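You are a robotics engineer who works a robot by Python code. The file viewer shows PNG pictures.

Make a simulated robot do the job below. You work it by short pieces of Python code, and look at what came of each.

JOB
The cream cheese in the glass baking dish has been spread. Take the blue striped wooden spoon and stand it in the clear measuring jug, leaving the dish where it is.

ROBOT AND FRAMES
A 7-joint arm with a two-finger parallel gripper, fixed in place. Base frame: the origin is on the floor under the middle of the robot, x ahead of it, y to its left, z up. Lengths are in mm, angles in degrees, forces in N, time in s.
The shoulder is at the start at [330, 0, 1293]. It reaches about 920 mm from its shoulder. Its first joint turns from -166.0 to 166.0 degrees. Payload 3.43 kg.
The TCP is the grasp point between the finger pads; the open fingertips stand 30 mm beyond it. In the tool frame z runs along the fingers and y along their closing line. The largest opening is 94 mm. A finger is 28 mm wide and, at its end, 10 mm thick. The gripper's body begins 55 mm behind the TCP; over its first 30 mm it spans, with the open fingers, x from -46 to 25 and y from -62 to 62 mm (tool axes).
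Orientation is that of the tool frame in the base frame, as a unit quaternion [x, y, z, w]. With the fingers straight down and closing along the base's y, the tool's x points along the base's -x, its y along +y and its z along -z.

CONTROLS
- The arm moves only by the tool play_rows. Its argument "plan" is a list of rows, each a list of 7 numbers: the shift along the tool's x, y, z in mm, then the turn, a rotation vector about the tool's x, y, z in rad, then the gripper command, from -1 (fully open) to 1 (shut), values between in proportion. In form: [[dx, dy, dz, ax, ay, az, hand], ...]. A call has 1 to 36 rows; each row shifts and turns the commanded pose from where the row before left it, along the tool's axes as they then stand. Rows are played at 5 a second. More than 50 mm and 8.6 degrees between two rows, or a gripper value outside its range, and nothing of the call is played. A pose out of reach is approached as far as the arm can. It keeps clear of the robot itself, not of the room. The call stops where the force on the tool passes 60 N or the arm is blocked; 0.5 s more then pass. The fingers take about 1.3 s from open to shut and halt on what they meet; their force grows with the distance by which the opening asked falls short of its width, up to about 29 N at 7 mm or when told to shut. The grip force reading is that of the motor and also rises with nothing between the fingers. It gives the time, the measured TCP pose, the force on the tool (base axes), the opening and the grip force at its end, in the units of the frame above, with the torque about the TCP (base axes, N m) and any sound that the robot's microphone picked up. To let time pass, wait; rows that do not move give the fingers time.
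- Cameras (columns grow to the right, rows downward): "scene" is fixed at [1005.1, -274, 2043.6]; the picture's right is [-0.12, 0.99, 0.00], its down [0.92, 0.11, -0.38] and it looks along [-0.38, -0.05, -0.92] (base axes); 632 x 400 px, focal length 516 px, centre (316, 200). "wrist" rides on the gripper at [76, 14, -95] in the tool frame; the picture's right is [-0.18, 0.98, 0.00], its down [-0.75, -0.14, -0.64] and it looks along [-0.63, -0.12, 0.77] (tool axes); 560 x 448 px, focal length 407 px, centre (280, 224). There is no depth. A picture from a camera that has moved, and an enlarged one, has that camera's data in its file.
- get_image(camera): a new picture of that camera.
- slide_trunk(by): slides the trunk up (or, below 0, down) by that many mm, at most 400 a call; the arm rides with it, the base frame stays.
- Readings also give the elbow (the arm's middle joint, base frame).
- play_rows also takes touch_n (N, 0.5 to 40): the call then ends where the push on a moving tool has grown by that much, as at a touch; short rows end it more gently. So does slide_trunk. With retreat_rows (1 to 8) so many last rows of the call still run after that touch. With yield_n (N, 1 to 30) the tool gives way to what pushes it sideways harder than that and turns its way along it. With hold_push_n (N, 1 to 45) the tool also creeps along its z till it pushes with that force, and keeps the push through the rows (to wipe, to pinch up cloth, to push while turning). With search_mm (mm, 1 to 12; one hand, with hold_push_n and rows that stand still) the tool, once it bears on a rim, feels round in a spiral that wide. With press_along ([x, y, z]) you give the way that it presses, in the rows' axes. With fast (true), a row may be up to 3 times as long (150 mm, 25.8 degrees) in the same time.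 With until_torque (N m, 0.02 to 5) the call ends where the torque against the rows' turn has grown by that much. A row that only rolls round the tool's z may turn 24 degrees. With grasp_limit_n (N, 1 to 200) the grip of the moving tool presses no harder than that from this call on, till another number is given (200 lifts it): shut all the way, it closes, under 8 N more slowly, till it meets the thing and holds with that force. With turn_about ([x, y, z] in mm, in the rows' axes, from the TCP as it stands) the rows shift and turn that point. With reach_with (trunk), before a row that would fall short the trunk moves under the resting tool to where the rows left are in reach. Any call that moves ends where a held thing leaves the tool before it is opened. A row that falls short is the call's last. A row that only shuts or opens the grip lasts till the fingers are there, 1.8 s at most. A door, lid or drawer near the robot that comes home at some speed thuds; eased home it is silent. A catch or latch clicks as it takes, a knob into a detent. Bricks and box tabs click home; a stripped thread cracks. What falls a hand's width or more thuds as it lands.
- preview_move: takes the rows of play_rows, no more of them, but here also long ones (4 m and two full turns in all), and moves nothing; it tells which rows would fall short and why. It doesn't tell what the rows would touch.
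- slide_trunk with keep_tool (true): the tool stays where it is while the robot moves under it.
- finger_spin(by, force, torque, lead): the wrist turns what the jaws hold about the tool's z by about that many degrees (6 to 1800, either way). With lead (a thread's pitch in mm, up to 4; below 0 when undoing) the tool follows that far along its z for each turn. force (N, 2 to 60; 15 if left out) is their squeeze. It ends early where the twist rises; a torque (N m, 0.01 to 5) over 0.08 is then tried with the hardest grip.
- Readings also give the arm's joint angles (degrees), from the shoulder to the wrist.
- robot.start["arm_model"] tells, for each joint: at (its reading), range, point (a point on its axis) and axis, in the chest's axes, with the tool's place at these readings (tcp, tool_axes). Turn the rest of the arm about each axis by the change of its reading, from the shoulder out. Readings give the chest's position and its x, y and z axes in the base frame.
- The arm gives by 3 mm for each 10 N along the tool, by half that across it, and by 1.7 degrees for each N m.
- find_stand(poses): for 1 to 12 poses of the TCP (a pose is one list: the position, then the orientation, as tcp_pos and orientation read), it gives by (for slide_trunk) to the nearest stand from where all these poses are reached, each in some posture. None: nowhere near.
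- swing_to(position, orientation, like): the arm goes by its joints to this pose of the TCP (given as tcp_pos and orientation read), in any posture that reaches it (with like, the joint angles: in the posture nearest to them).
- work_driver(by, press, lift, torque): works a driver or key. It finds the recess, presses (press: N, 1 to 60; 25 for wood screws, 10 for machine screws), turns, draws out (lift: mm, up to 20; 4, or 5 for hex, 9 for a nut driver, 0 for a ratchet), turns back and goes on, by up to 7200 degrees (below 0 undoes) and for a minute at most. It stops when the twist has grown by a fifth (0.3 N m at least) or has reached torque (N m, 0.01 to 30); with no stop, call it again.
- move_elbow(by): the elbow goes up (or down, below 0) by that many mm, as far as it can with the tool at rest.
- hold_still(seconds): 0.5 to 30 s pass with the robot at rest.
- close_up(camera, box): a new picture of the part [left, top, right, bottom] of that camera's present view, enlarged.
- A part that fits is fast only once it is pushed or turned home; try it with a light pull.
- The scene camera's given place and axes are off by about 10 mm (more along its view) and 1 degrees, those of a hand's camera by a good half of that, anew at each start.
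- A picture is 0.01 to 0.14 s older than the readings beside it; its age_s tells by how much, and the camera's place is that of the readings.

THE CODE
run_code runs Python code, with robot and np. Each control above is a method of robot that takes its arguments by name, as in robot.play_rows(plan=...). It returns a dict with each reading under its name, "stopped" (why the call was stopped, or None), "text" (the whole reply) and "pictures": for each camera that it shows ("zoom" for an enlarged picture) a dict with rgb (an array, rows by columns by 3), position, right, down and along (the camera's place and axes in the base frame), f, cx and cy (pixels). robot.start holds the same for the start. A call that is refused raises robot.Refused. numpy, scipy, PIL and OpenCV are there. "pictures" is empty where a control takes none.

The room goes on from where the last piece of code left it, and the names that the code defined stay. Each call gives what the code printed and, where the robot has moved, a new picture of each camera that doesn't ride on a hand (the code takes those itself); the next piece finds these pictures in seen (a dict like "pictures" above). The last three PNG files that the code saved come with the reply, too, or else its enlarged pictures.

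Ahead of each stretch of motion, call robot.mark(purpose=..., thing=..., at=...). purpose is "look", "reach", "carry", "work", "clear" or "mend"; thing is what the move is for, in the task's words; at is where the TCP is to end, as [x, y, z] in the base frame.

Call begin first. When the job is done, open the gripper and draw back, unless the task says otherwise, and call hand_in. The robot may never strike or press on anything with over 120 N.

Request:
begin()

```text
The code runs in /workdir/runs/start0.
time_s: 0.0
tcp_pos: [655.7, 0.5, 1335.1]
orientation: [0.0, 1.0, 0.0, 0.0]
ft_force: [0.0, 0.2, 0.8]
ft_torque: [-0.01, 0.03, 0.02]
gripper_width: 94.2
grip_force: 0.1
joint angles: [56.1, 99.3, -44.5, 131.2, 130.2, -115.0, 88.3]
elbow: [553.6, -286.9, 1377.1]
trunk travel left (down, up): [-488.0, 122.0]
chest position: [330.4, -0.1, 1294.2]
chest axes: [[1.0, -0.0002, -0.0002], [0.0002, 1.0, 0.0], [0.0002, 0.0, 1.0]]
at 0 s; pictures: scene
```

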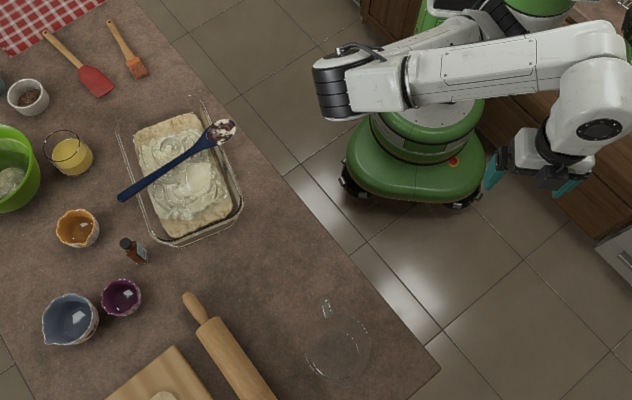

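```python
from PIL import Image
import json
print({k:(v if k not in('pictures',) else None) for k,v in robot.start.items()})
p=robot.start['pictures']['scene']
print({k:v for k,v in p.items() if k!='rgb'})
Image.fromarray(p['rgb']).resize((1896,1200),Image.LANCZOS).save('s0.png')
z1=robot.close_up(camera='scene',box=[100,85,260,255])
z2=robot.close_up(camera='scene',box=[280,280,400,400])
for n,z in (('z1',z1),('z2',z2)):
    q=z['pictures']['zoom']; print({k:v for k,v in q.items() if k!='rgb'}, q['rgb'].shape)
    Image.fromarray(q['rgb']).save(n+'.png')
```

```text
{'stopped': None, 'text': 'time_s: 0.0\ntcp_pos: [655.7, 0.5, 1335.1]\norientation: [0.0, 1.0, 0.0, 0.0]\nft_force: [0.0, 0.2, 0.8]\nft_torque: [-0.01, 0.03, 0.02]\ngripper_width: 94.2\ngrip_force: 0.1\njoint angles: [56.1, 99.3, -44.5, 131.2, 130.2, -115.0, 88.3]\nelbow: [553.6, -286.9, 1377.1]\ntrunk travel left (down, up): [-488.0, 122.0]\nchest position: [330.4, -0.1, 1294.2]\nchest axes: [[1.0, -0.0002, -0.0002], [0.0002, 1.0, 0.0], [0.0002, 0.0, 1.0]]', 'time_s': 0.0, 'tcp_pos': [655.7, 0.5, 1335.1], 'orientation': [0.0, 1.0, 0.0, 0.0], 'ft_force': [0.0, 0.2, 0.8], 'ft_torque': [-0.01, 0.03, 0.02], 'gripper_width': 94.2, 'grip_force': 0.1, 'joint angles': [56.1, 99.3, -44.5, 131.2, 130.2, -115.0, 88.3], 'elbow': [553.6, -286.9, 1377.1], 'trunk travel left (down, up)': [-488.0, 122.0], 'chest position': [330.4, -0.1, 1294.2], 'chest axes': [[1.0, -0.0002, -0.0002], [0.0002, 1.0, 0.0], [0.0002, 0.0, 1.0]], 'pictures': None, 'arm_model': {'at': [56.12, 99.28, -44.49, 131.24, 130.25, -115.03, 88.34], 'range': [[-164.0, 164.0], [-66.0, 124.0], [-147.0, 147.0], [2.0, 147.0], [-164.0, 164.0], [-115.0, 115.0], [-172.0, 172.0]], 'point': [[-0.2, 0.0, 100.3], [-0.2, 0.0, 0.3], [61.0, -91.2, 18.2], [223.3, -285.7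, 86.5], [254.4, -201.4, 153.1], [324.9, -0.7, 247.7], [324.9, -0.7, 177.7]], 'axis': [[0.0002, 0.0, -1.0], [-0.8302, -0.5575, -0.0001], [0.5502, -0.8193, 0.1613], [-0.6553, -0.3039, 0.6915], [0.0265, 0.9057, 0.4231], [0.9996, -0.0293, 0.0001], [0.0001, 0.0, -1.0]], 'slides': [False, False, False, False, False, False, False], 'tcp': [325.0, -0.7, 42.7], 'tool_axes': [[-1.0, 0.0003, -0.0001], [0.0003, 1.0, 0.0], [0.0001, 0.0, -1.0]]}}
{'position': array([1005.1, -274. , 2043.6]), 'right': array([-0.1216,  0.9926,  0.    ]), 'down': array([ 0.9176,  0.1124, -0.3814]), 'along': array([-0.3786, -0.0464, -0.9244]), 'f': 515.8, 'cx': 316.0, 'cy': 200.0, 'age_s': 0.036}
{'position': array([1005.1, -274. , 2043.6]), 'right': array([-0.1216,  0.9926,  0.    ]), 'down': array([ 0.9176,  0.1124, -0.3814]), 'along': array([-0.3786, -0.0464, -0.9244]), 'f': 1213.6, 'cx': 636.0, 'cy': 270.6, 'age_s': 0.036} (400, 632, 3)
{'position': array([1005.1, -274. , 2043.6]), 'right': array([-0.1216,  0.9926,  0.    ]), 'down': array([ 0.9176,  0.1124, -0.3814]), 'along': array([-0.3786, -0.0464, -0.9244]), 'f': 1719.3, 'cx': 236.0, 'cy': -266.7, 'age_s': 0.036} (400, 632, 3)
at 0 s; pictures: s0.png, z1.png, z2.png
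```

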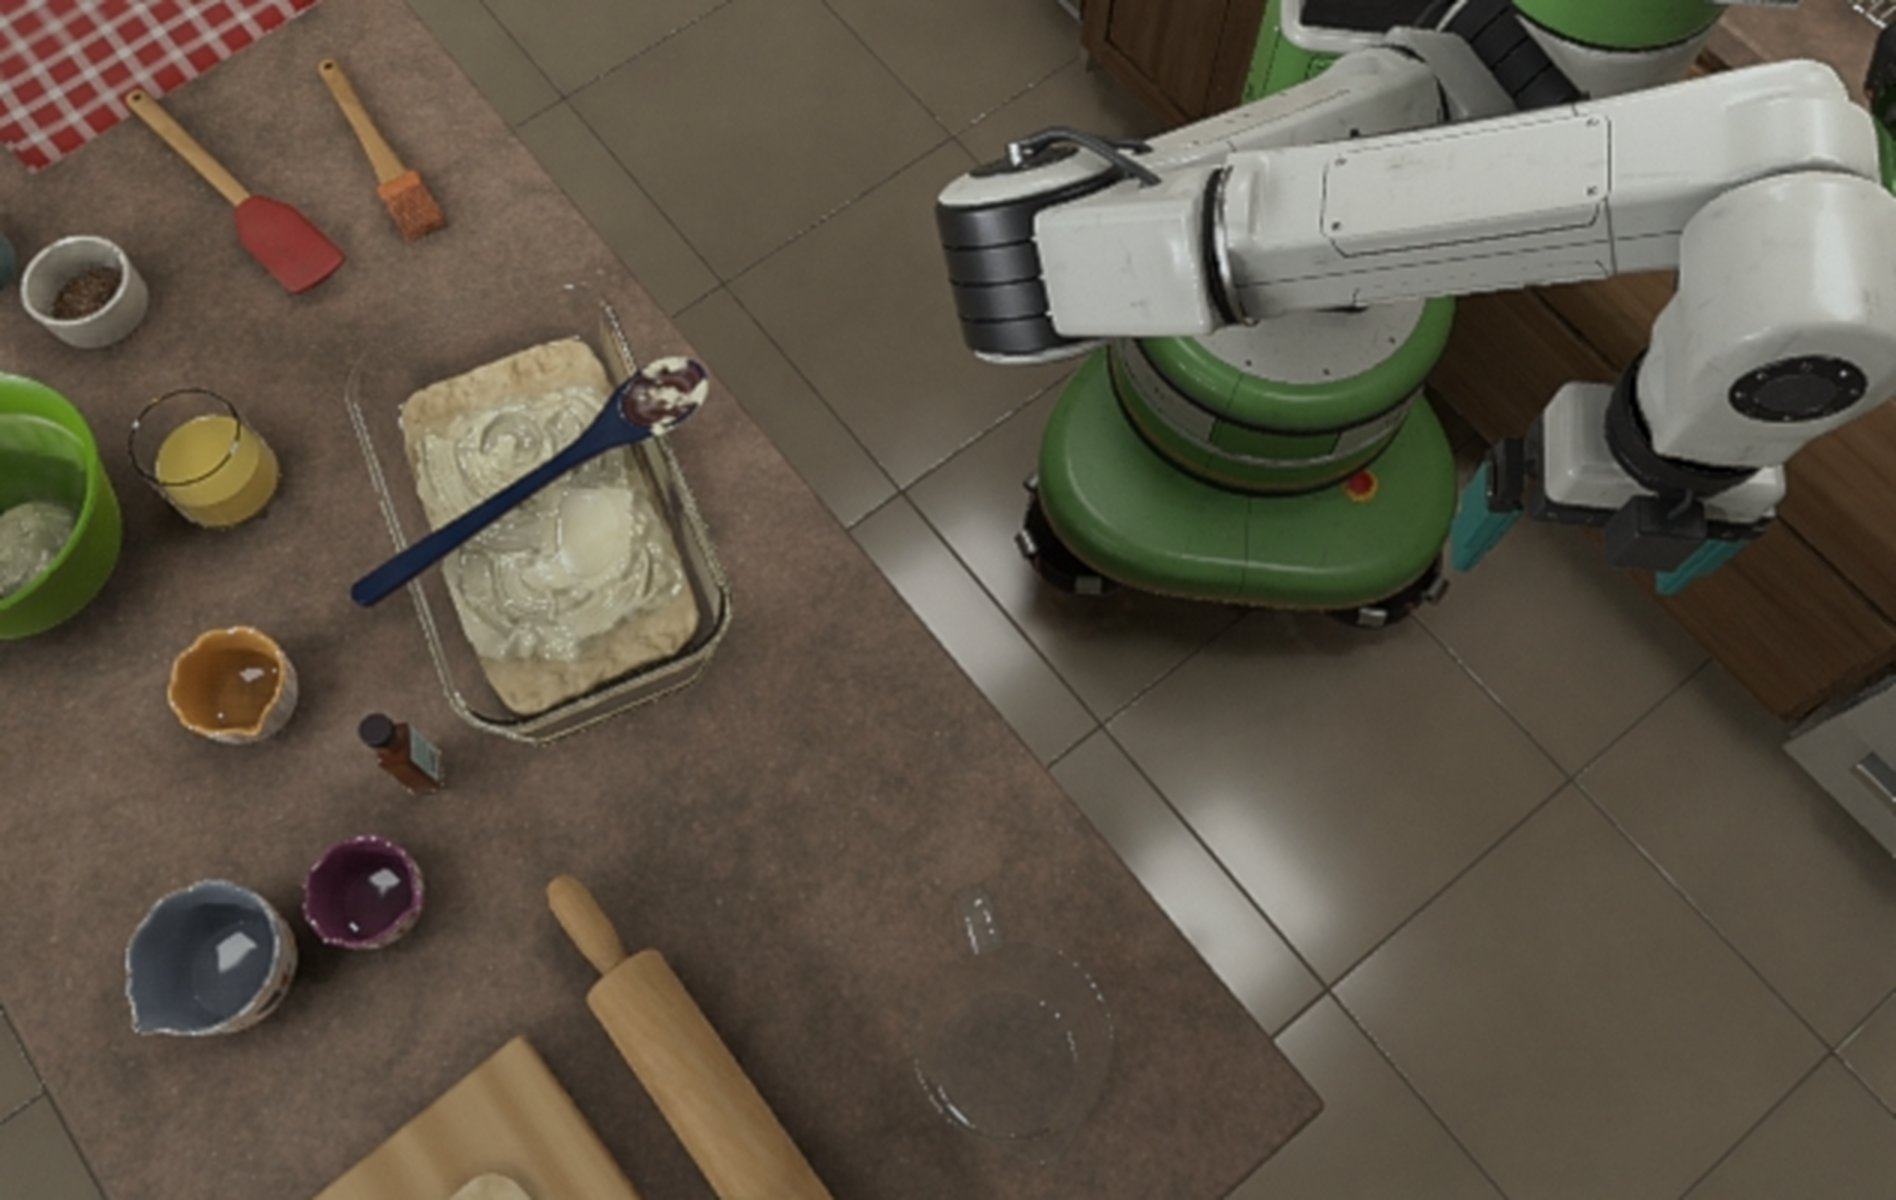

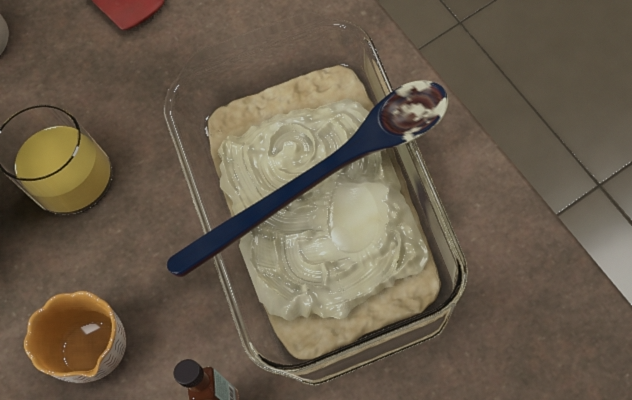

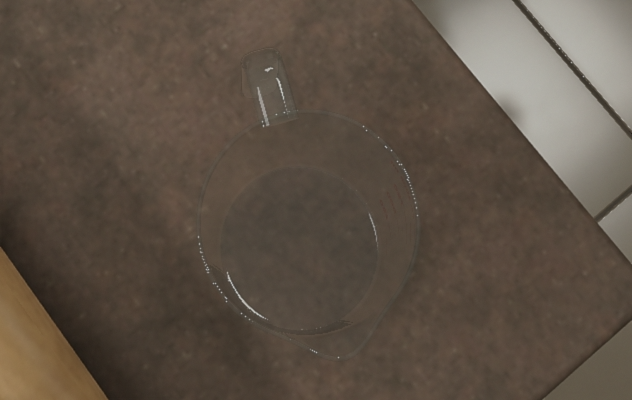

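```python
from scipy.spatial.transform import Rotation as R
def ray(p,u,v):
    d=np.array(p['along'])+np.array(p['right'])*(u-p['cx'])/p['f']+np.array(p['down'])*(v-p['cy'])/p['f']
    return np.array(p['position'],float),d/np.linalg.norm(d)
def onz(p,u,v,z):
    o,d=ray(p,u,v); return o+d*(z-o[2])/d[2]
def proj(p,X):
    d=np.array(X,float)-p['position']; a=d@p['along']
    return np.array([p['cx']+p['f']*(d@p['right'])/a,p['cy']+p['f']*(d@p['down'])/a])
S0=p; Z1=z1['pictures']['zoom']; Z2=z2['pictures']['zoom']
w=robot.get_image(camera='wrist'); W0=w['pictures']['wrist']
print({k:v for k,v in W0.items() if k!='rgb'})
Image.fromarray(W0['rgb']).resize((1120,896),Image.LANCZOS).save('w0.png')
for z in (750,800,850,900,950,1000):
    print(z,'tail',onz(Z1,172,268,z).round(),'head',onz(Z1,446,92,z).round(),'jugrim',onz(Z2,308,222,z).round(), 'r',np.linalg.norm(onz(Z2,198,222,z)-onz(Z2,419,222,z)).round(),'base',onz(Z2,299,247,z).round(),'corner',onz(S0,441,369,z).round())
z3=robot.close_up(camera='scene',box=[170,100,250,170]);Z3=z3['pictures']['zoom']
Image.fromarray(Z3['rgb']).resize((1264,800),Image.LANCZOS).save('z3.png')
z4=robot.close_up(camera='scene',box=[105,145,185,215]);Z4=z4['pictures']['zoom']
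Image.fromarray(Z4['rgb']).resize((1264,800),Image.LANCZOS).save('z4.png')
```

```text
{'position': array([ 580.4,   13.3, 1430.1]), 'right': array([0.1844, 0.9828, 0.0011]), 'down': array([ 0.7527, -0.1419,  0.6429]), 'along': array([ 0.632 , -0.1178, -0.766 ]), 'f': 407.1, 'cx': 280.0, 'cy': 224.0, 'age_s': 0.038}
750 tail [ 537. -871.  750.] head [ 268. -599.  750.] jugrim [ 851. -240.  750.] r 161.0 base [ 869. -245.  750.] corner [873.  11. 750.]
800 tail [ 555. -848.  800.] head [ 297. -587.  800.] jugrim [ 857. -241.  800.] r 155.0 base [ 875. -246.  800.] corner [878.  -0. 800.]
850 tail [ 573. -825.  850.] head [ 325. -574.  850.] jugrim [ 863. -243.  850.] r 149.0 base [ 880. -247.  850.] corner [883. -11. 850.]
900 tail [ 591. -802.  900.] head [ 354. -562.  900.] jugrim [ 869. -244.  900.] r 142.0 base [ 885. -248.  900.] corner [888. -22. 900.]
950 tail [ 610. -779.  950.] head [ 382. -549.  950.] jugrim [ 875. -245.  950.] r 136.0 base [ 890. -249.  950.] corner [893. -33. 950.]
1000 tail [ 628. -756. 1000.] head [ 411. -536. 1000.] jugrim [ 881. -247. 1000.] r 130.0 base [ 896. -250. 1000.] corner [ 898.  -44. 1000.]
at 0 s; pictures: w0.png, z3.png, z4.png
```

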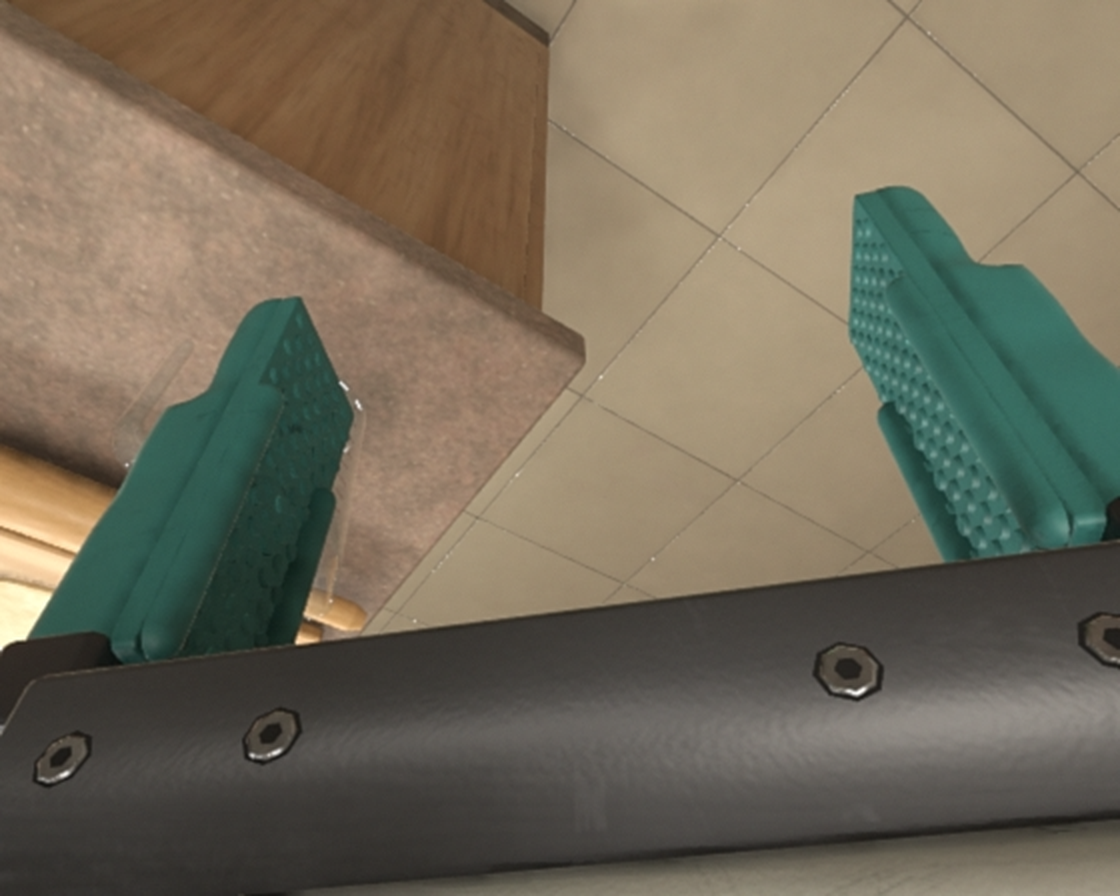

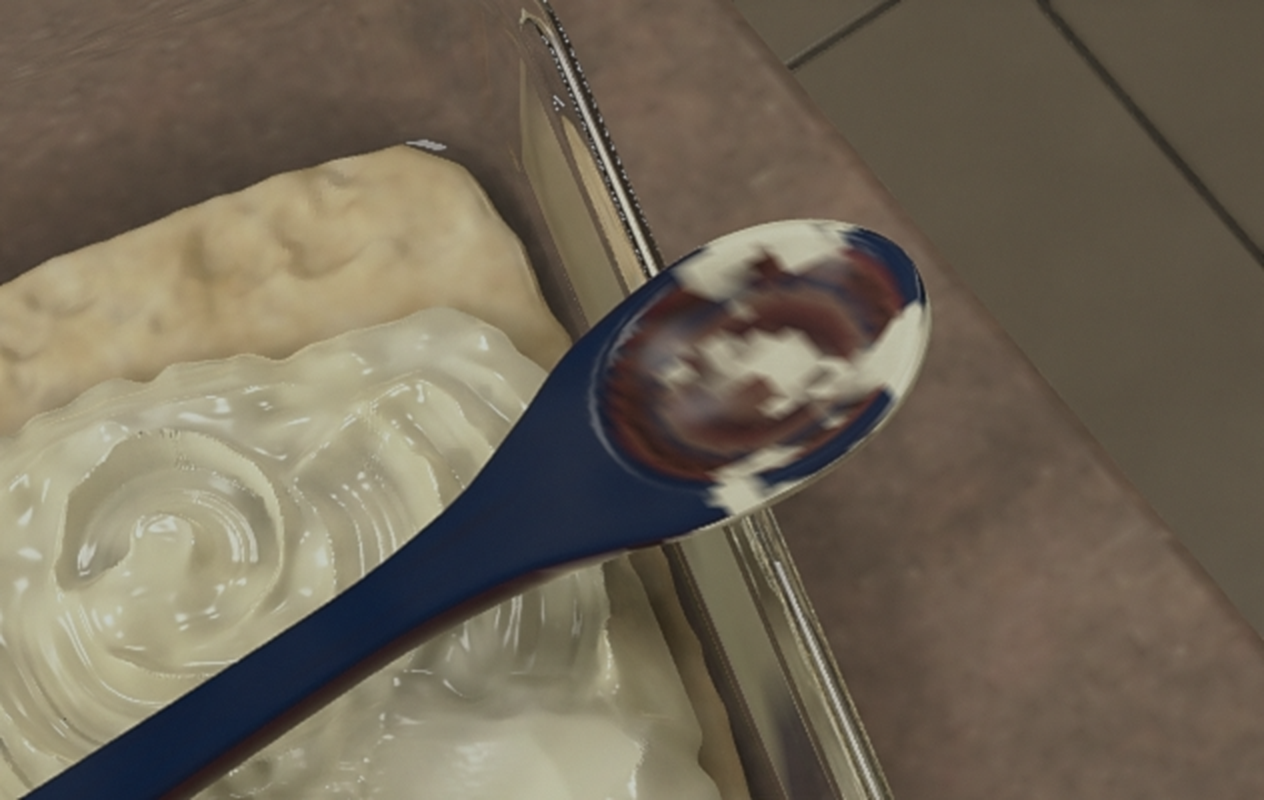

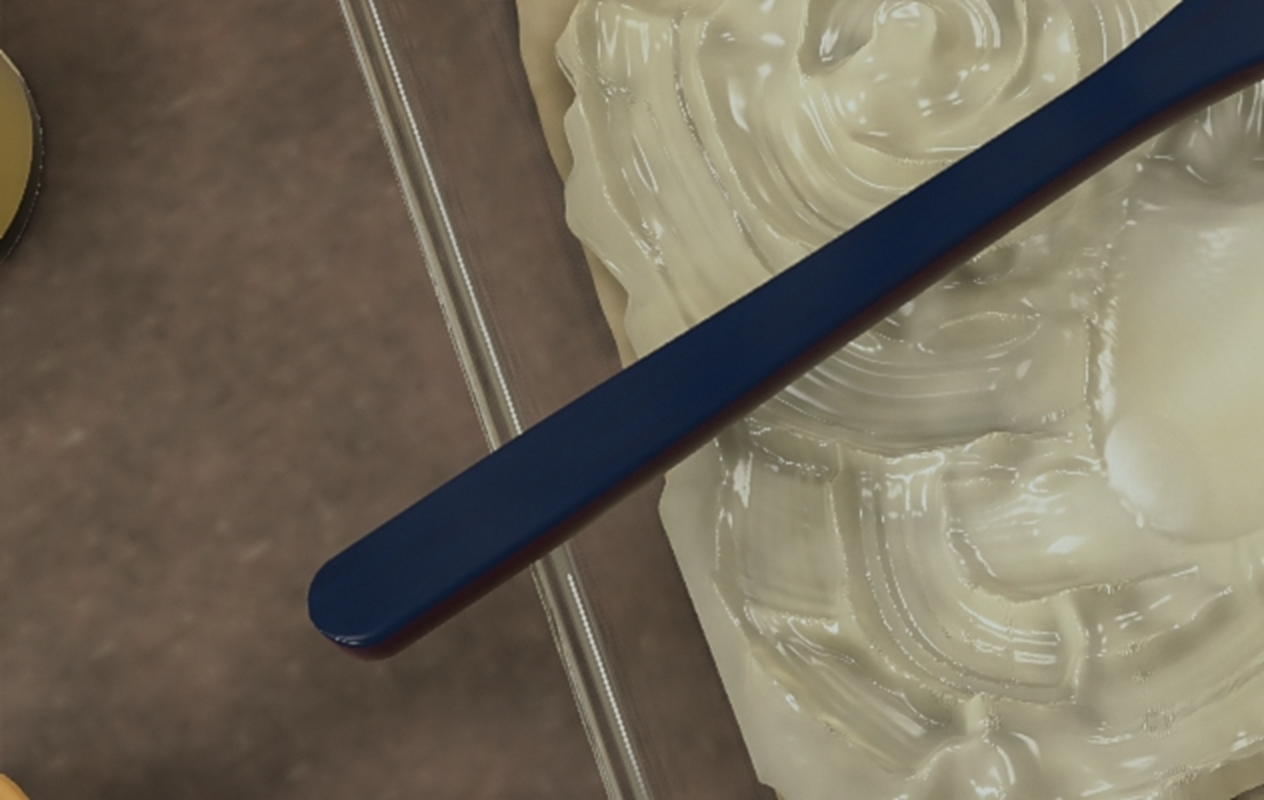

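```python
def tri(obs):
    A=np.zeros((3,3));b=np.zeros(3);rs=[]
    for p,u,v in obs:
        o,d=ray(p,u,v);M=np.eye(3)-np.outer(d,d);A+=M;b+=M@o;rs.append((o,M))
    X=np.linalg.solve(A,b);return X.round(1),[round(float(np.linalg.norm(M@(X-o))),1) for o,M in rs]
print(tri([(S0,441,369),(W0,584/2,362/2)]))
def zoom(cam,box,name,sc=2):
    q=robot.close_up(camera=cam,box=box)['pictures']['zoom']
    im=Image.fromarray(q['rgb']); im.resize((im.width*sc,im.height*sc),Image.LANCZOS).save(name); return q
Z5=zoom('scene',[460,90,632,210],'z5.png')
Z6=zoom('scene',[290,290,385,390],'z6.png')
a=Z6['rgb'].astype(float); a=np.clip((a-45)*3,0,255).astype('uint8'); Image.fromarray(a).resize((1264,800),Image.LANCZOS).save('z6.png')
Z7=zoom('scene',[140,170,260,260],'z7.png')
```

```text
(array([895.1, -31.6, 957.3]), [3.4, 3.4])
at 0 s; pictures: z5.png, z6.png, z7.png
```

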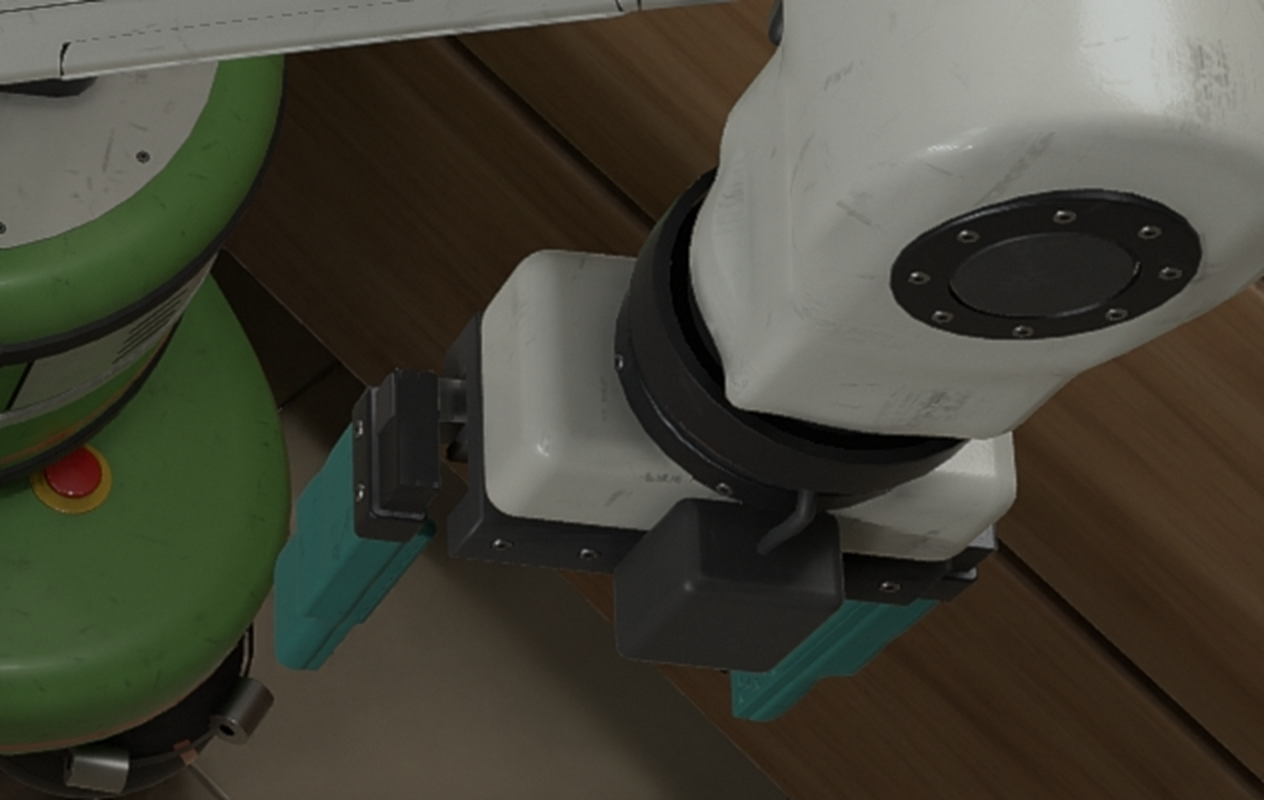

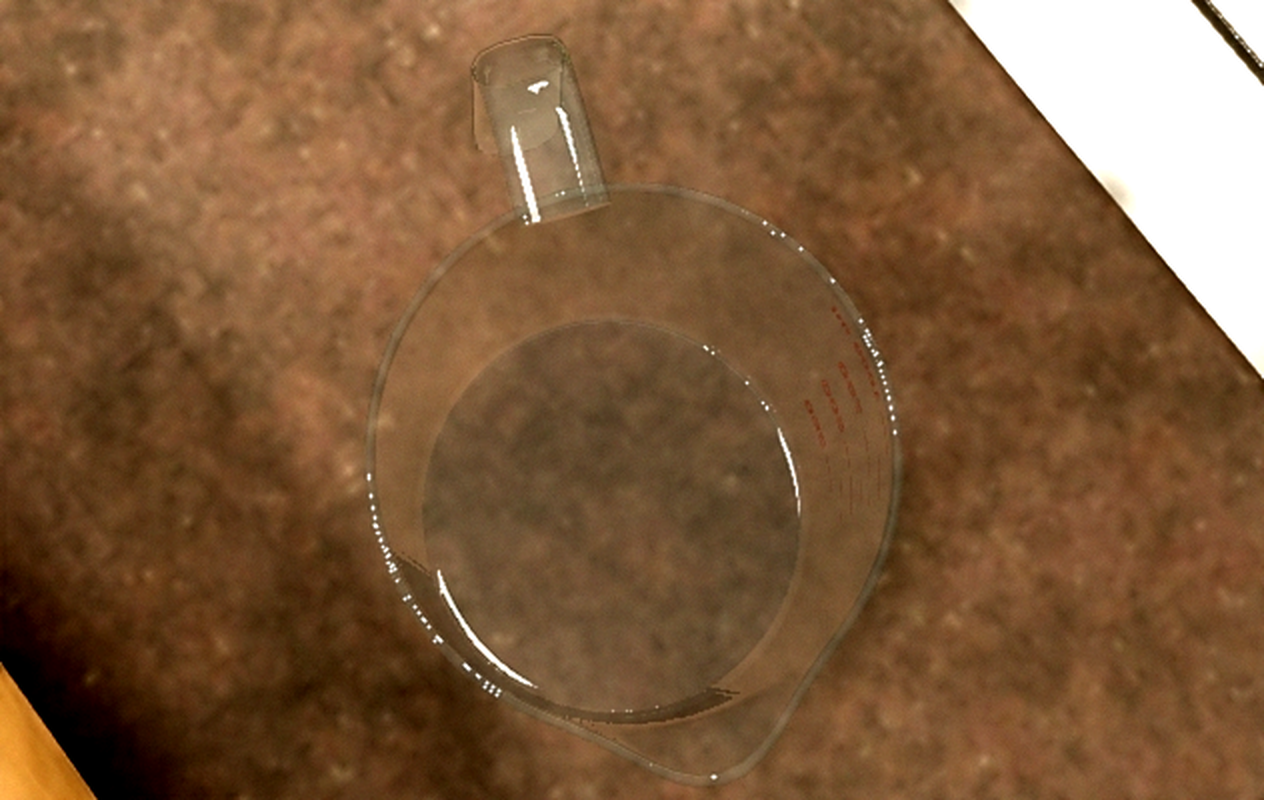

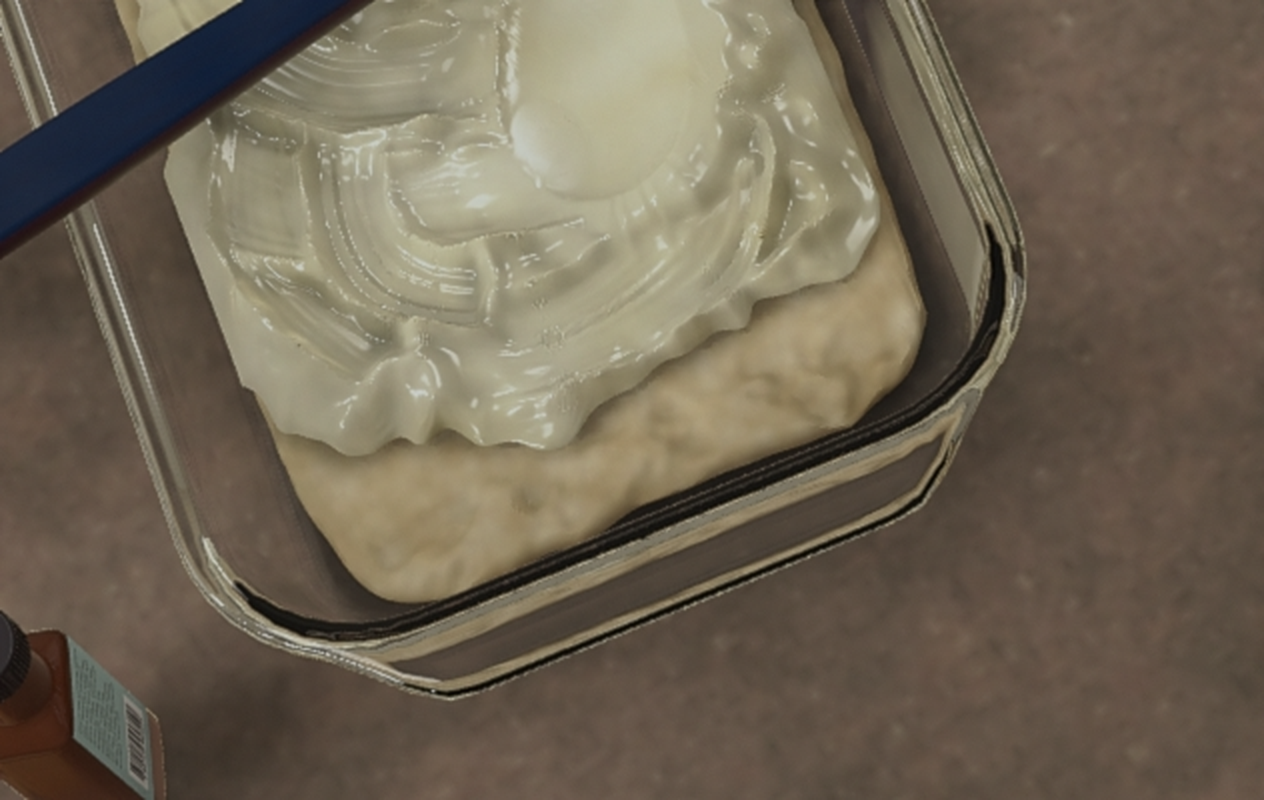

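```python
def toolR(az,tilt):
    # fingers lean 'tilt' deg from straight down toward azimuth az; tool x (camera side) toward az/up
    a=np.radians(az);t=np.radians(tilt);e=np.array([np.cos(a),np.sin(a),0]);up=np.array([0,0,1.])
    z=np.sin(t)*e-np.cos(t)*up;x=np.cos(t)*e+np.sin(t)*up
    return R.from_matrix(np.c_[x,np.cross(z,x),z])
def rows_from(poses,P0,R0):
    rows=[];P=np.array(P0,float);Q=R0
    for Pn,Qn,g in poses:
        rows.append([*map(float,Q.inv().apply(np.array(Pn)-P)),*map(float,(Q.inv()*Qn).as_rotvec()),float(g)]);P=np.array(Pn,float);Q=Qn
    return rows
P0=np.array(robot.start['tcp_pos']);R0=R.from_quat(robot.start['orientation'])
for zs in (980,1015):
  tail=onz(Z4,322/2,622/2,zs);head=onz(Z3,922/2,275/2,zs);u=(tail-head)/np.linalg.norm(tail-head);az=np.degrees(np.arctan2(u[1],u[0]))
  print(zs,tail.round(),head.round(),np.linalg.norm(tail-head),az)
  for tilt in (10,15,20):
    Q=toolR(az,tilt);G=tail-u*85-Q.apply([0,0,17])
    pre=G-Q.apply([0,0,110])
    r=robot.preview_move(plan=rows_from([(pre,Q,0),(G,Q,0)],P0,R0))
    print(tilt,G.round(),np.linalg.norm(G-Q.apply([0,0,205])-[330,0,1294]).round(),r['text'])
ZW=zoom('wrist',[30,140,230,330],'zw.png')
print(onz(Z6,611/2,517/2,955),[onz(Z6,633/2,452/2,z).round(1) for z in(1060,1080,1100)])
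```

```text
980 [ 622. -766.  980.] [ 399. -541.  980.] 316.80419236128887 -45.32202214031704
10 [ 560. -704.  997.] 715.0 would fall short: row 1, 2 (row 1: joint 7 at its end (1 is at the shoulder); short by 6.0 mm and 1.0 degrees; another posture of the arm reaches the last pose; with reach_with the robot looks for a place from which the rows are in reach)
15 [ 559. -703.  996.] 699.0 would fall short: row 2 (row 2: joint 7 at its end (1 is at the shoulder); short by 43.0 mm and 0.0 degrees; another posture of the arm reaches the last pose; with reach_with the robot looks for a place from which the rows are in reach)
20 [ 558. -702.  996.] 684.0 every row is in reach
1015 [ 634. -750. 1015.] [ 419. -532. 1015.] 306.37908260889594 -45.322022140317046
10 [ 573. -688. 1032.] 700.0 would fall short: row 2 (row 2: joint 7 at its end (1 is at the shoulder); short by 41.0 mm and 0.0 degrees; another posture of the arm reaches the last pose; with reach_with the robot looks for a place from which the rows are in reach)
15 [ 572. -687. 1031.] 683.0 every row is in reach
20 [ 571. -686. 1031.] 668.0 every row is in reach
[ 891.95661273 -249.24500273  955.        ] [array([ 887.9, -248.1, 1060. ]), array([ 890.3, -248.7, 1080. ]), array([ 892.7, -249.2, 1100. ])]
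at 0 s; pictures: scene, zw.png
```

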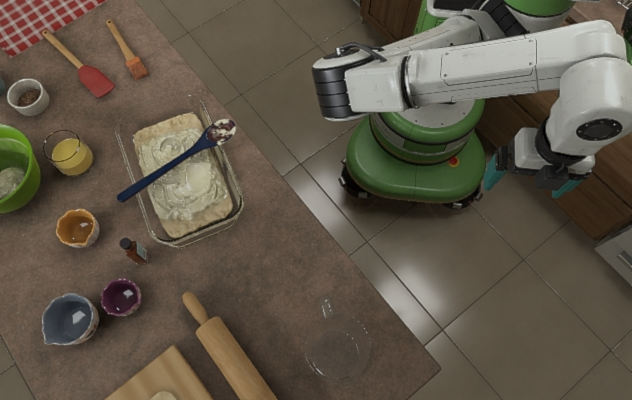

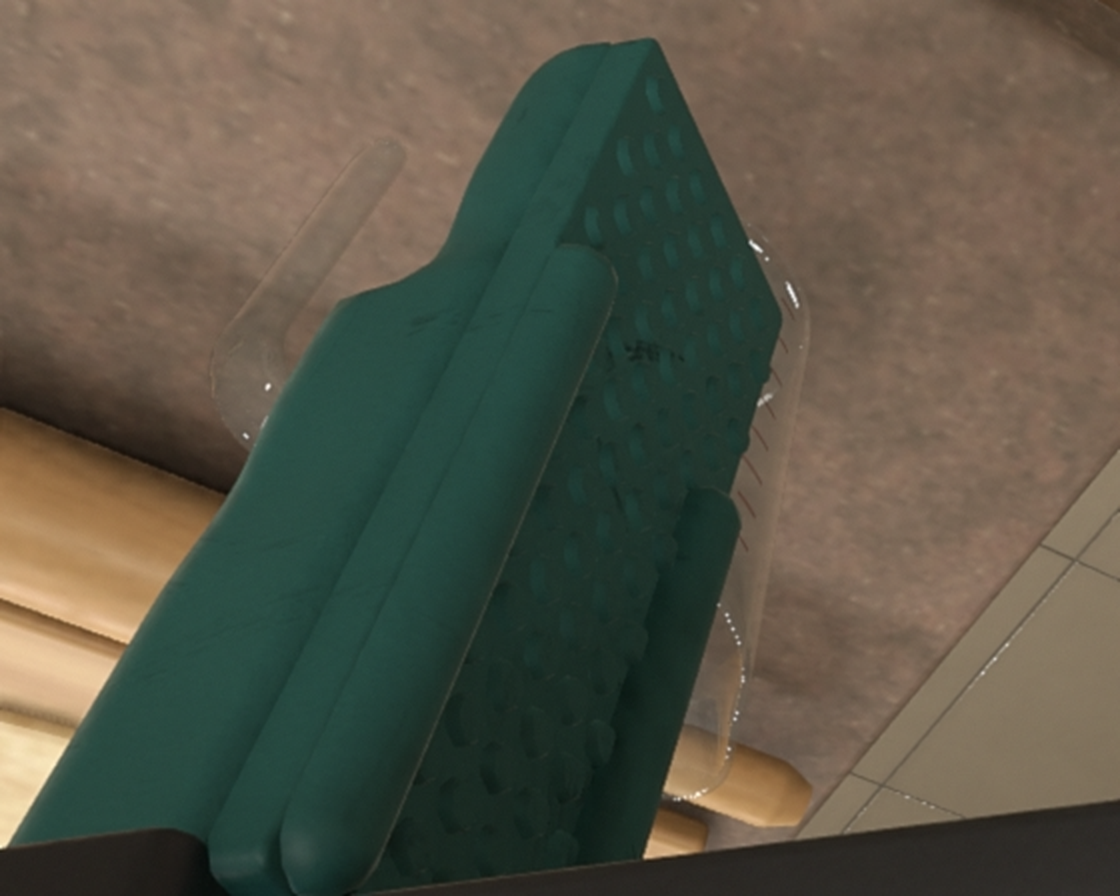

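```python
from scipy.optimize import least_squares
M=robot.start['arm_model'];q0=np.array(M['at']);RG=np.array(M['range']);PT=np.array(M['point']);AX=np.array(M['axis'])
def fk(q,ch=(330.4,-0.1,1294.2)):
    Rm=np.eye(3);t=np.zeros(3);pts=[]
    for i in range(7):
        pts.append(Rm@PT[i]+t+ch)
        Ri=R.from_rotvec(AX[i]/np.linalg.norm(AX[i])*np.radians(q[i]-q0[i])).as_matrix()
        t=t+Rm@(PT[i]-Ri@PT[i]);Rm=Rm@Ri
    return Rm@np.array(M['tcp'])+t+ch,R.from_matrix(Rm@np.array(M['tool_axes']).T),np.array(pts)
def ik(P,Q,qs,ch=(330.4,-0.1,1294.2),w=0.01):
    def f(q):
        p_,r_,_=fk(q,ch);return np.r_[p_-P,300*(r_*Q.inv()).as_rotvec(),w*(q-qs)]
    s=least_squares(f,np.clip(qs,RG[:,0]+.1,RG[:,1]-.1),bounds=(RG[:,0],RG[:,1]));return s.x,np.linalg.norm(s.fun[:6])
np.set_printoptions(suppress=True,linewidth=160,precision=1)
rng=np.random.default_rng(0)
Gs=tail-u*85
for name,Q,P in [('camTail',toolR(az,15),Gs-toolR(az,15).apply([0,0,17])),('rel-45',toolR(-45,68),np.array([940,-298,1130])),('rel-20',toolR(-20,68),np.array([960,-273,1130])),('rel-70',toolR(-70,68),np.array([915,-315,1130]))]:
    print(name)
    for k in range(14):
        qs=rng.uniform(RG[:,0],RG[:,1]);qs[:4]=[70,90,rng.uniform(-100,20),50]
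        q,e=ik(P,Q,qs)
        if e<1: print('  ',q,'elbow',fk(q)[2][3])
```

```text
camTail
   [ 67.6  64.   28.3  46.5 164.   94.7 -41.4] elbow [ 446.1 -328.5 1161.3]
   [ 53.9  81.2  73.   29.7 -61.8 -78.6 142.2] elbow [ 517.9 -319.  1248.6]
   [ 80.   64.  -32.8  50.9  33.  -93.2 172. ] elbow [ 410.6 -338.6 1160.4]
   [  90.8   88.4 -108.5   29.   -69.5   65.5  -19.1] elbow [ 360.6 -371.  1272.4]
   [ 91.   81.9 -80.7  28.3 -97.3  73.  -18.5] elbow [ 360.8 -368.7 1247.9]
   [  95.2   87.5  -98.1   58.5   89.7  -66.9 -170.7] elbow [ 333.8 -372.3 1272.6]
   [  95.    80.   -83.5   58.    76.   -75.3 -172. ] elbow [ 335.5 -368.  1234.1]
   [ 56.5  73.2  42.3  34.2 -32.5 -86.7 146.8] elbow [ 509.9 -316.7 1214.1]
   [  90.7   80.   -72.9   28.6 -104.9   75.   -18.8] elbow [ 361.4 -367.7 1241. ]
   [  55.1   91.1  114.7   28.6 -103.   -67.5  141.2] elbow [ 514.4 -324.2 1286. ]
   [ 60.2  68.5  22.9  38.3 -14.7 -91.  151.7] elbow [ 495.3 -317.9 1190.9]
   [  90.4   78.7  -67.3   29.  -110.4   76.5  -19.1] elbow [ 362.1 -366.9 1235.9]
rel-45
   [  48.3  116.8 -130.4   92.9 -141.8   60.4  121. ] elbow [ 579.2 -236.5 1439.8]
   [  64.9   92.2 -115.3  103.5   14.   -75.7  -68.4] elbow [ 518.3 -322.  1293. ]
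   [-24.6  56.8  63.   91.6 -46.2 -45.7 172. ] elbow [ 634.7  102.6 1105.5]
   [  41.7   37.3  -40.9   95.7  -22.8  -74.7 -135.1] elbow [ 531.  -146.3 1016.5]
   [ 66.2  66.4 -91.3 100.4  -0.6 -80.8 -97. ] elbow [ 501.4 -295.8 1145.3]
   [-24.6  56.8  63.   91.6 -46.2 -45.7 172. ] elbow [ 634.7  102.6 1105.5]
   [  65.5   63.2  -87.9  100.    -2.6  -80.9 -100.7] elbow [ 501.7 -286.4 1128.3]
   [  60.4   51.4  -73.2   98.2  -10.7  -79.9 -114.5] elbow [ 507.8 -240.3 1071.4]
   [  63.2   95.2  -99.7   95.4 -155.6   73.7   94.5] elbow [ 529.8 -313.9 1321.6]
   [-24.6  56.8  63.   91.6 -46.2 -45.7 172. ] elbow [ 634.7  102.6 1105.5]
   [  66.3   81.9  -86.3   97.1 -164.    78.1   80. ] elbow [ 512.2 -321.6 1244.3]
   [  67.    78.  -102.3  101.9    6.4  -79.5  -84.1] elbow [ 504.9 -318.4 1209.8]
rel-20
   [  3.1  35.7  19.6 100.8  -5.4 -66.4 172. ] elbow [ 574.3  -25.8 1013.8]
   [  50.8   37.6  -26.3   98.5 -164.    63.3    4.1] elbow [ 503.1 -185.4 1021.1]
   [ -1.6  37.5  26.4 100.5  -6.5 -66.4 168. ] elbow [ 583.1   -9.7 1020.7]
   [  3.1  35.7  19.6 100.8  -5.4 -66.4 172. ] elbow [ 574.3  -25.8 1013.8]
   [  70.7   93.5 -116.8  102.6    3.3  -47.   -73.1] elbow [ 484.5 -339.5 1300.1]
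   [  58.6   41.6  -57.8  102.7    3.9  -62.5 -146.2] elbow [ 493.4 -206.4 1030.2]
   [  72.4   64.   -89.4  103.3    6.7  -56.  -114.6] elbow [ 466.7 -306.6 1131.9]
   [  61.3   43.7  -62.3  102.8    4.4  -61.9 -142.7] elbow [ 488.6 -220.  1038.5]
   [  68.1   52.2  -75.9  103.1    5.8  -59.5 -130.4] elbow [ 475.3 -263.8 1074.5]
   [  48.2   36.1  -42.   102.3    2.   -64.1 -156.5] elbow [ 509.7 -163.3 1011.4]
rel-70
   [  58.    84.1  -87.6   88.7 -164.   100.5   91.9] elbow [ 557.8 -293.1 1257.8]
   [  45.4  110.6 -125.2   82.7 -130.6   81.9  118.4] elbow [ 601.2 -231.2 1405. ]
   [ 39.4  42.  -28.4  99.3 144.6  93.2  42.7] elbow [ 552.4 -159.3 1040.9]
   [  47.8  107.9 -120.    83.2 -134.3   84.8  115.8] elbow [ 595.1 -244.2 1390.6]
   [  58.    84.1  -87.6   88.7 -164.   100.5   91.9] elbow [ 557.8 -293.1 1257.8]
   [  40.3  115.  -135.1   81.8 -124.    76.3  122.7] elbow [ 612.1 -204.8 1427.2]
   [ 48.1  48.2 -42.9  97.8 152.7  98.1  51. ] elbow [ 546.1 -202.5 1067.7]
   [  56.5   94.5 -116.9   98.3   29.9  -96.8  -57. ] elbow [ 563.  -291.1 1306.7]
   [ -27.6   69.2   83.2   80.1 -104.5  -31.1 -140.4] elbow [ 656.2  128.1 1166.7]
   [ 54.7  57.5 -57.5  95.5 164.  102.1  62. ] elbow [ 543.1 -246.2 1112.4]
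   [-22.  104.2 110.8  92.7   2.7   4.4  74.8] elbow [ 679.7  103.5 1372.8]
   [  58.    84.1  -87.6   88.7 -164.   100.5   91.9] elbow [ 557.8 -293.1 1257.8]
   [  41.8   45.   -50.1   85.6  -31.5  -94.  -113.7] elbow [ 557.4 -164.7 1049. ]
   [  53.7   98.5 -105.3   85.2 -146.4   92.8  106.7] elbow [ 577.5 -275.5 1339.4]
at 0 s; pictures: none, as the robot has not moved
```

```python
FL=R.from_rotvec([0,0,np.pi])
def TR(az,tilt): return toolR(az,tilt)*FL   # camera on the robot's (spoon head's) side
for zs in (985,1015):
  tail=onz(Z4,322/2,622/2,zs)
  for tilt in (-5,0,5):
    Q=TR(az,tilt);G=tail-u*78-Q.apply([0,0,17]);pre=G-Q.apply([0,0,100])
    q,e=ik(G,Q,np.array([90,87,-90,58,90,-70,10.]))
    r=robot.preview_move(plan=rows_from([([675,-220,1305],TR(-10,0),0),(pre,Q,0),(G,Q,0),(pre,Q,0),([900,-330,1300],TR(-45,55),0),([945,-302,1145],TR(-45,55),0)],P0,R0))
    print(zs,tilt,G,q,round(e,1),r['text'])
for a in (-45,-25):
    q,e=ik(np.array([890,-249,1145])+75*np.array([np.cos(np.radians(a)),np.sin(np.radians(a)),0]),TR(a,55),np.array([70,90,-95,100,40,-70,90.]));print(q,e,fk(q)[2][3:])
```

```text
985 -5 [ 569.9 -709.7 1001.9] [ 76.6  83.8 -94.9  23.   90.  -82.8  -7.9] 43.6 would fall short: row 2, 3, 4, 5 (row 2: the arm is stretched; short by 70.0 mm and 4.0 degrees; another posture of the arm reaches the last pose; with reach_with the robot looks for a place from which the rows are in reach)
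985 0 [ 568.8 -708.7 1002. ] [ 77.2  83.6 -93.8  23.   90.  -79.6  -8.5] 29.3 would fall short: row 2, 3, 4 (row 2: the arm is stretched; short by 38.0 mm and 2.0 degrees; another posture of the arm reaches the last pose; with reach_with the robot looks for a place from which the rows are in reach)
985 5 [ 567.8 -707.6 1001.9] [ 77.9  83.2 -92.5  23.   90.  -76.3  -9.4] 15.2 would fall short: row 2, 3, 4 (row 2: the arm is stretched; short by 5.0 mm and 0.0 degrees; another posture of the arm reaches the last pose; with reach_with the robot looks for a place from which the rows are in reach)
1015 -5 [ 580.7 -695.8 1031.9] [ 75.4  85.9 -93.6  23.   90.  -86.4  -7. ] 33.5 would fall short: row 2, 3, 4, 5 (row 2: the arm is stretched; short by 59.0 mm and 4.0 degrees; another posture of the arm reaches the last pose; with reach_with the robot looks for a place from which the rows are in reach)
1015 0 [ 579.6 -694.8 1032. ] [ 76.   85.7 -92.5  23.   90.  -83.2  -7.6] 18.9 would fall short: row 2, 3, 4 (row 2: the arm is stretched; short by 28.0 mm and 2.0 degrees; another posture of the arm reaches the last pose; with reach_with the robot looks for a place from which the rows are in reach)
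1015 5 [ 578.6 -693.7 1031.9] [ 76.7  85.5 -91.3  23.   90.  -79.9  -8.3] 4.6 would fall short: row 3 (row 3: the arm is stretched; short by 13.0 mm and 0.0 degrees; another posture of the arm reaches the last pose; with reach_with the robot looks for a place from which the rows are in reach)
[  66.1   88.5 -101.9  102.3   29.6  -76.9   94.7] 0.0005052093969741856 [[ 514.  -324.  1276.8]
 [ 618.8 -292.3 1253.6]
 [ 824.3 -183.3 1262.5]
 [ 864.8 -223.8 1222.4]]
[  70.3   88.  -101.5  104.1   29.8  -59.    80.9] 0.000502993459329121 [[ 489.5 -336.6 1274.1]
 [ 595.6 -309.2 1251.6]
 [ 805.7 -209.7 1262.5]
 [ 857.7 -233.9 1222.4]]
at 0 s; pictures: scene
```

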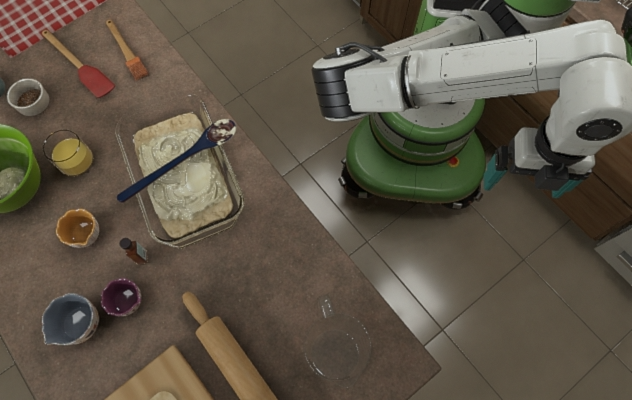

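```python
import cv2
Z8=robot.close_up(camera='scene',box=[440,0,632,200])['pictures']['zoom']
def draw(p,lines,name,sc=2,gain=None):
    a=p['rgb']
    if gain: a=np.clip((a.astype(float)-gain[0])*gain[1],0,255).astype('uint8')
    im=cv2.resize(a,None,fx=sc,fy=sc,interpolation=cv2.INTER_CUBIC)
    for L,c in lines:
        pts=np.array([proj(p,X)*sc for X in L]).round().astype(np.int32)
        if len(pts)==1: cv2.circle(im,tuple(map(int,pts[0])),4,c,1)
        else: cv2.polylines(im,[pts],False,c,1,cv2.LINE_AA)
    Image.fromarray(im).save(name)
def circ(c,n,r,N=60):
    n=np.array(n,float);n/=np.linalg.norm(n);a=np.cross(n,[0.3,0.5,0.1]);a/=np.linalg.norm(a);b=np.cross(n,a)
    t=np.linspace(0,2*np.pi,N+1);return np.array(c)+r*(np.outer(np.cos(t),a)+np.outer(np.sin(t),b))
wp=fk(q0)[2][5]
L=[(circ(wp+[d,0,0],[1,0,0],45),c) for d,c in((45,(255,0,0)),(-45,(0,255,0)),(-65,(0,0,255)),(-100,(255,255,0)))]
for sy in(-1,1):
    L.append(([P0+R0.apply([x,sy*y,30]) for x,y in((-14,47),(14,47),(14,57),(-14,57),(-14,47))],(255,0,255)))
L.append(([P0+R0.apply([x,y,-55]) for x,y in((-25,62),(25,62),(25,-62),(-25,-62),(-25,62))],(0,255,255)))
draw(Z8,L,'z8.png')
tail=onz(Z4,322/2,622/2,1015)
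for dt in (78,90,100):
  for tilt in (12,15,18,21):
    Q=toolR(az,tilt);G=tail-u*dt-Q.apply([0,0,17]);pre=G-Q.apply([0,0,100])
    q,e=ik(G,Q,np.array([90,87,-98,58,90,-70,-160.]))
    r=robot.preview_move(plan=rows_from([([685,-330,1290],TR(35,0),0),(pre,Q,0),(G,Q,0),(pre,Q,0),([900,-330,1300],toolR(-45,70),0),([945,-302,1145],toolR(-45,70),0)],P0,R0))
    print(dt,tilt,G,q,round(e,1),r['text'][:120])
```

```text
78 12 [ 577.2 -692.3 1031.6] [  91.9   87.2  -97.4   53.5   90.   -70.1 -172. ] 6.9 would fall short: row 3 (row 3: joint 7 at its end (1 is at the shoulder); short by 44.0 mm and 0.0 degrees; another pos
78 15 [ 576.5 -691.6 1031.4] [  93.5   87.2  -97.8   55.5   90.   -67.1 -172. ] 0.7 would fall short: row 3 (row 3: joint 7 at its end (1 is at the shoulder); short by 5.0 mm and 0.0 degrees; another post
78 18 [ 575.9 -691.  1031.2] [  96.2   86.7  -97.5   60.2   87.7  -64.1 -169.6] 0.0 every row is in reach
78 21 [ 575.4 -690.4 1030.9] [  98.8   86.3  -97.7   64.5   85.4  -61.  -167.2] 0.0 every row is in reach
90 12 [ 568.7 -683.7 1031.6] [  93.7   87.2  -97.2   55.9   90.   -70.6 -172. ] 0.6 would fall short: row 3 (row 3: joint 7 at its end (1 is at the shoulder); short by 5.0 mm and 0.0 degrees; another post
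90 15 [ 568.1 -683.1 1031.4] [  96.5   87.3  -97.8   60.7   88.8  -67.1 -169.6] 0.0 every row is in reach
90 18 [ 567.5 -682.5 1031.2] [  99.1   87.   -98.    65.1   86.7  -63.9 -167.2] 0.0 every row is in reach
90 21 [ 566.9 -681.9 1030.9] [ 101.4   86.5  -98.1   69.    84.2  -60.9 -165. ] 0.0 every row is in reach
100 12 [ 561.7 -676.6 1031.6] [  96.2   87.8  -98.1   60.3   90.   -70.1 -170.1] 0.0 every row is in reach
100 15 [ 561.1 -676.  1031.4] [  98.8   87.6  -98.2   64.9   88.1  -66.9 -167.7] 0.0 every row is in reach
100 18 [ 560.5 -675.4 1031.2] [ 101.2   87.2  -98.3   68.9   85.9  -63.8 -165.5] 0.0 every row is in reach
100 21 [ 559.9 -674.8 1030.9] [ 103.5   86.6  -98.3   72.4   83.3  -60.8 -163.4] 0.0 every row is in reach
at 0 s; pictures: scene, z8.png
```

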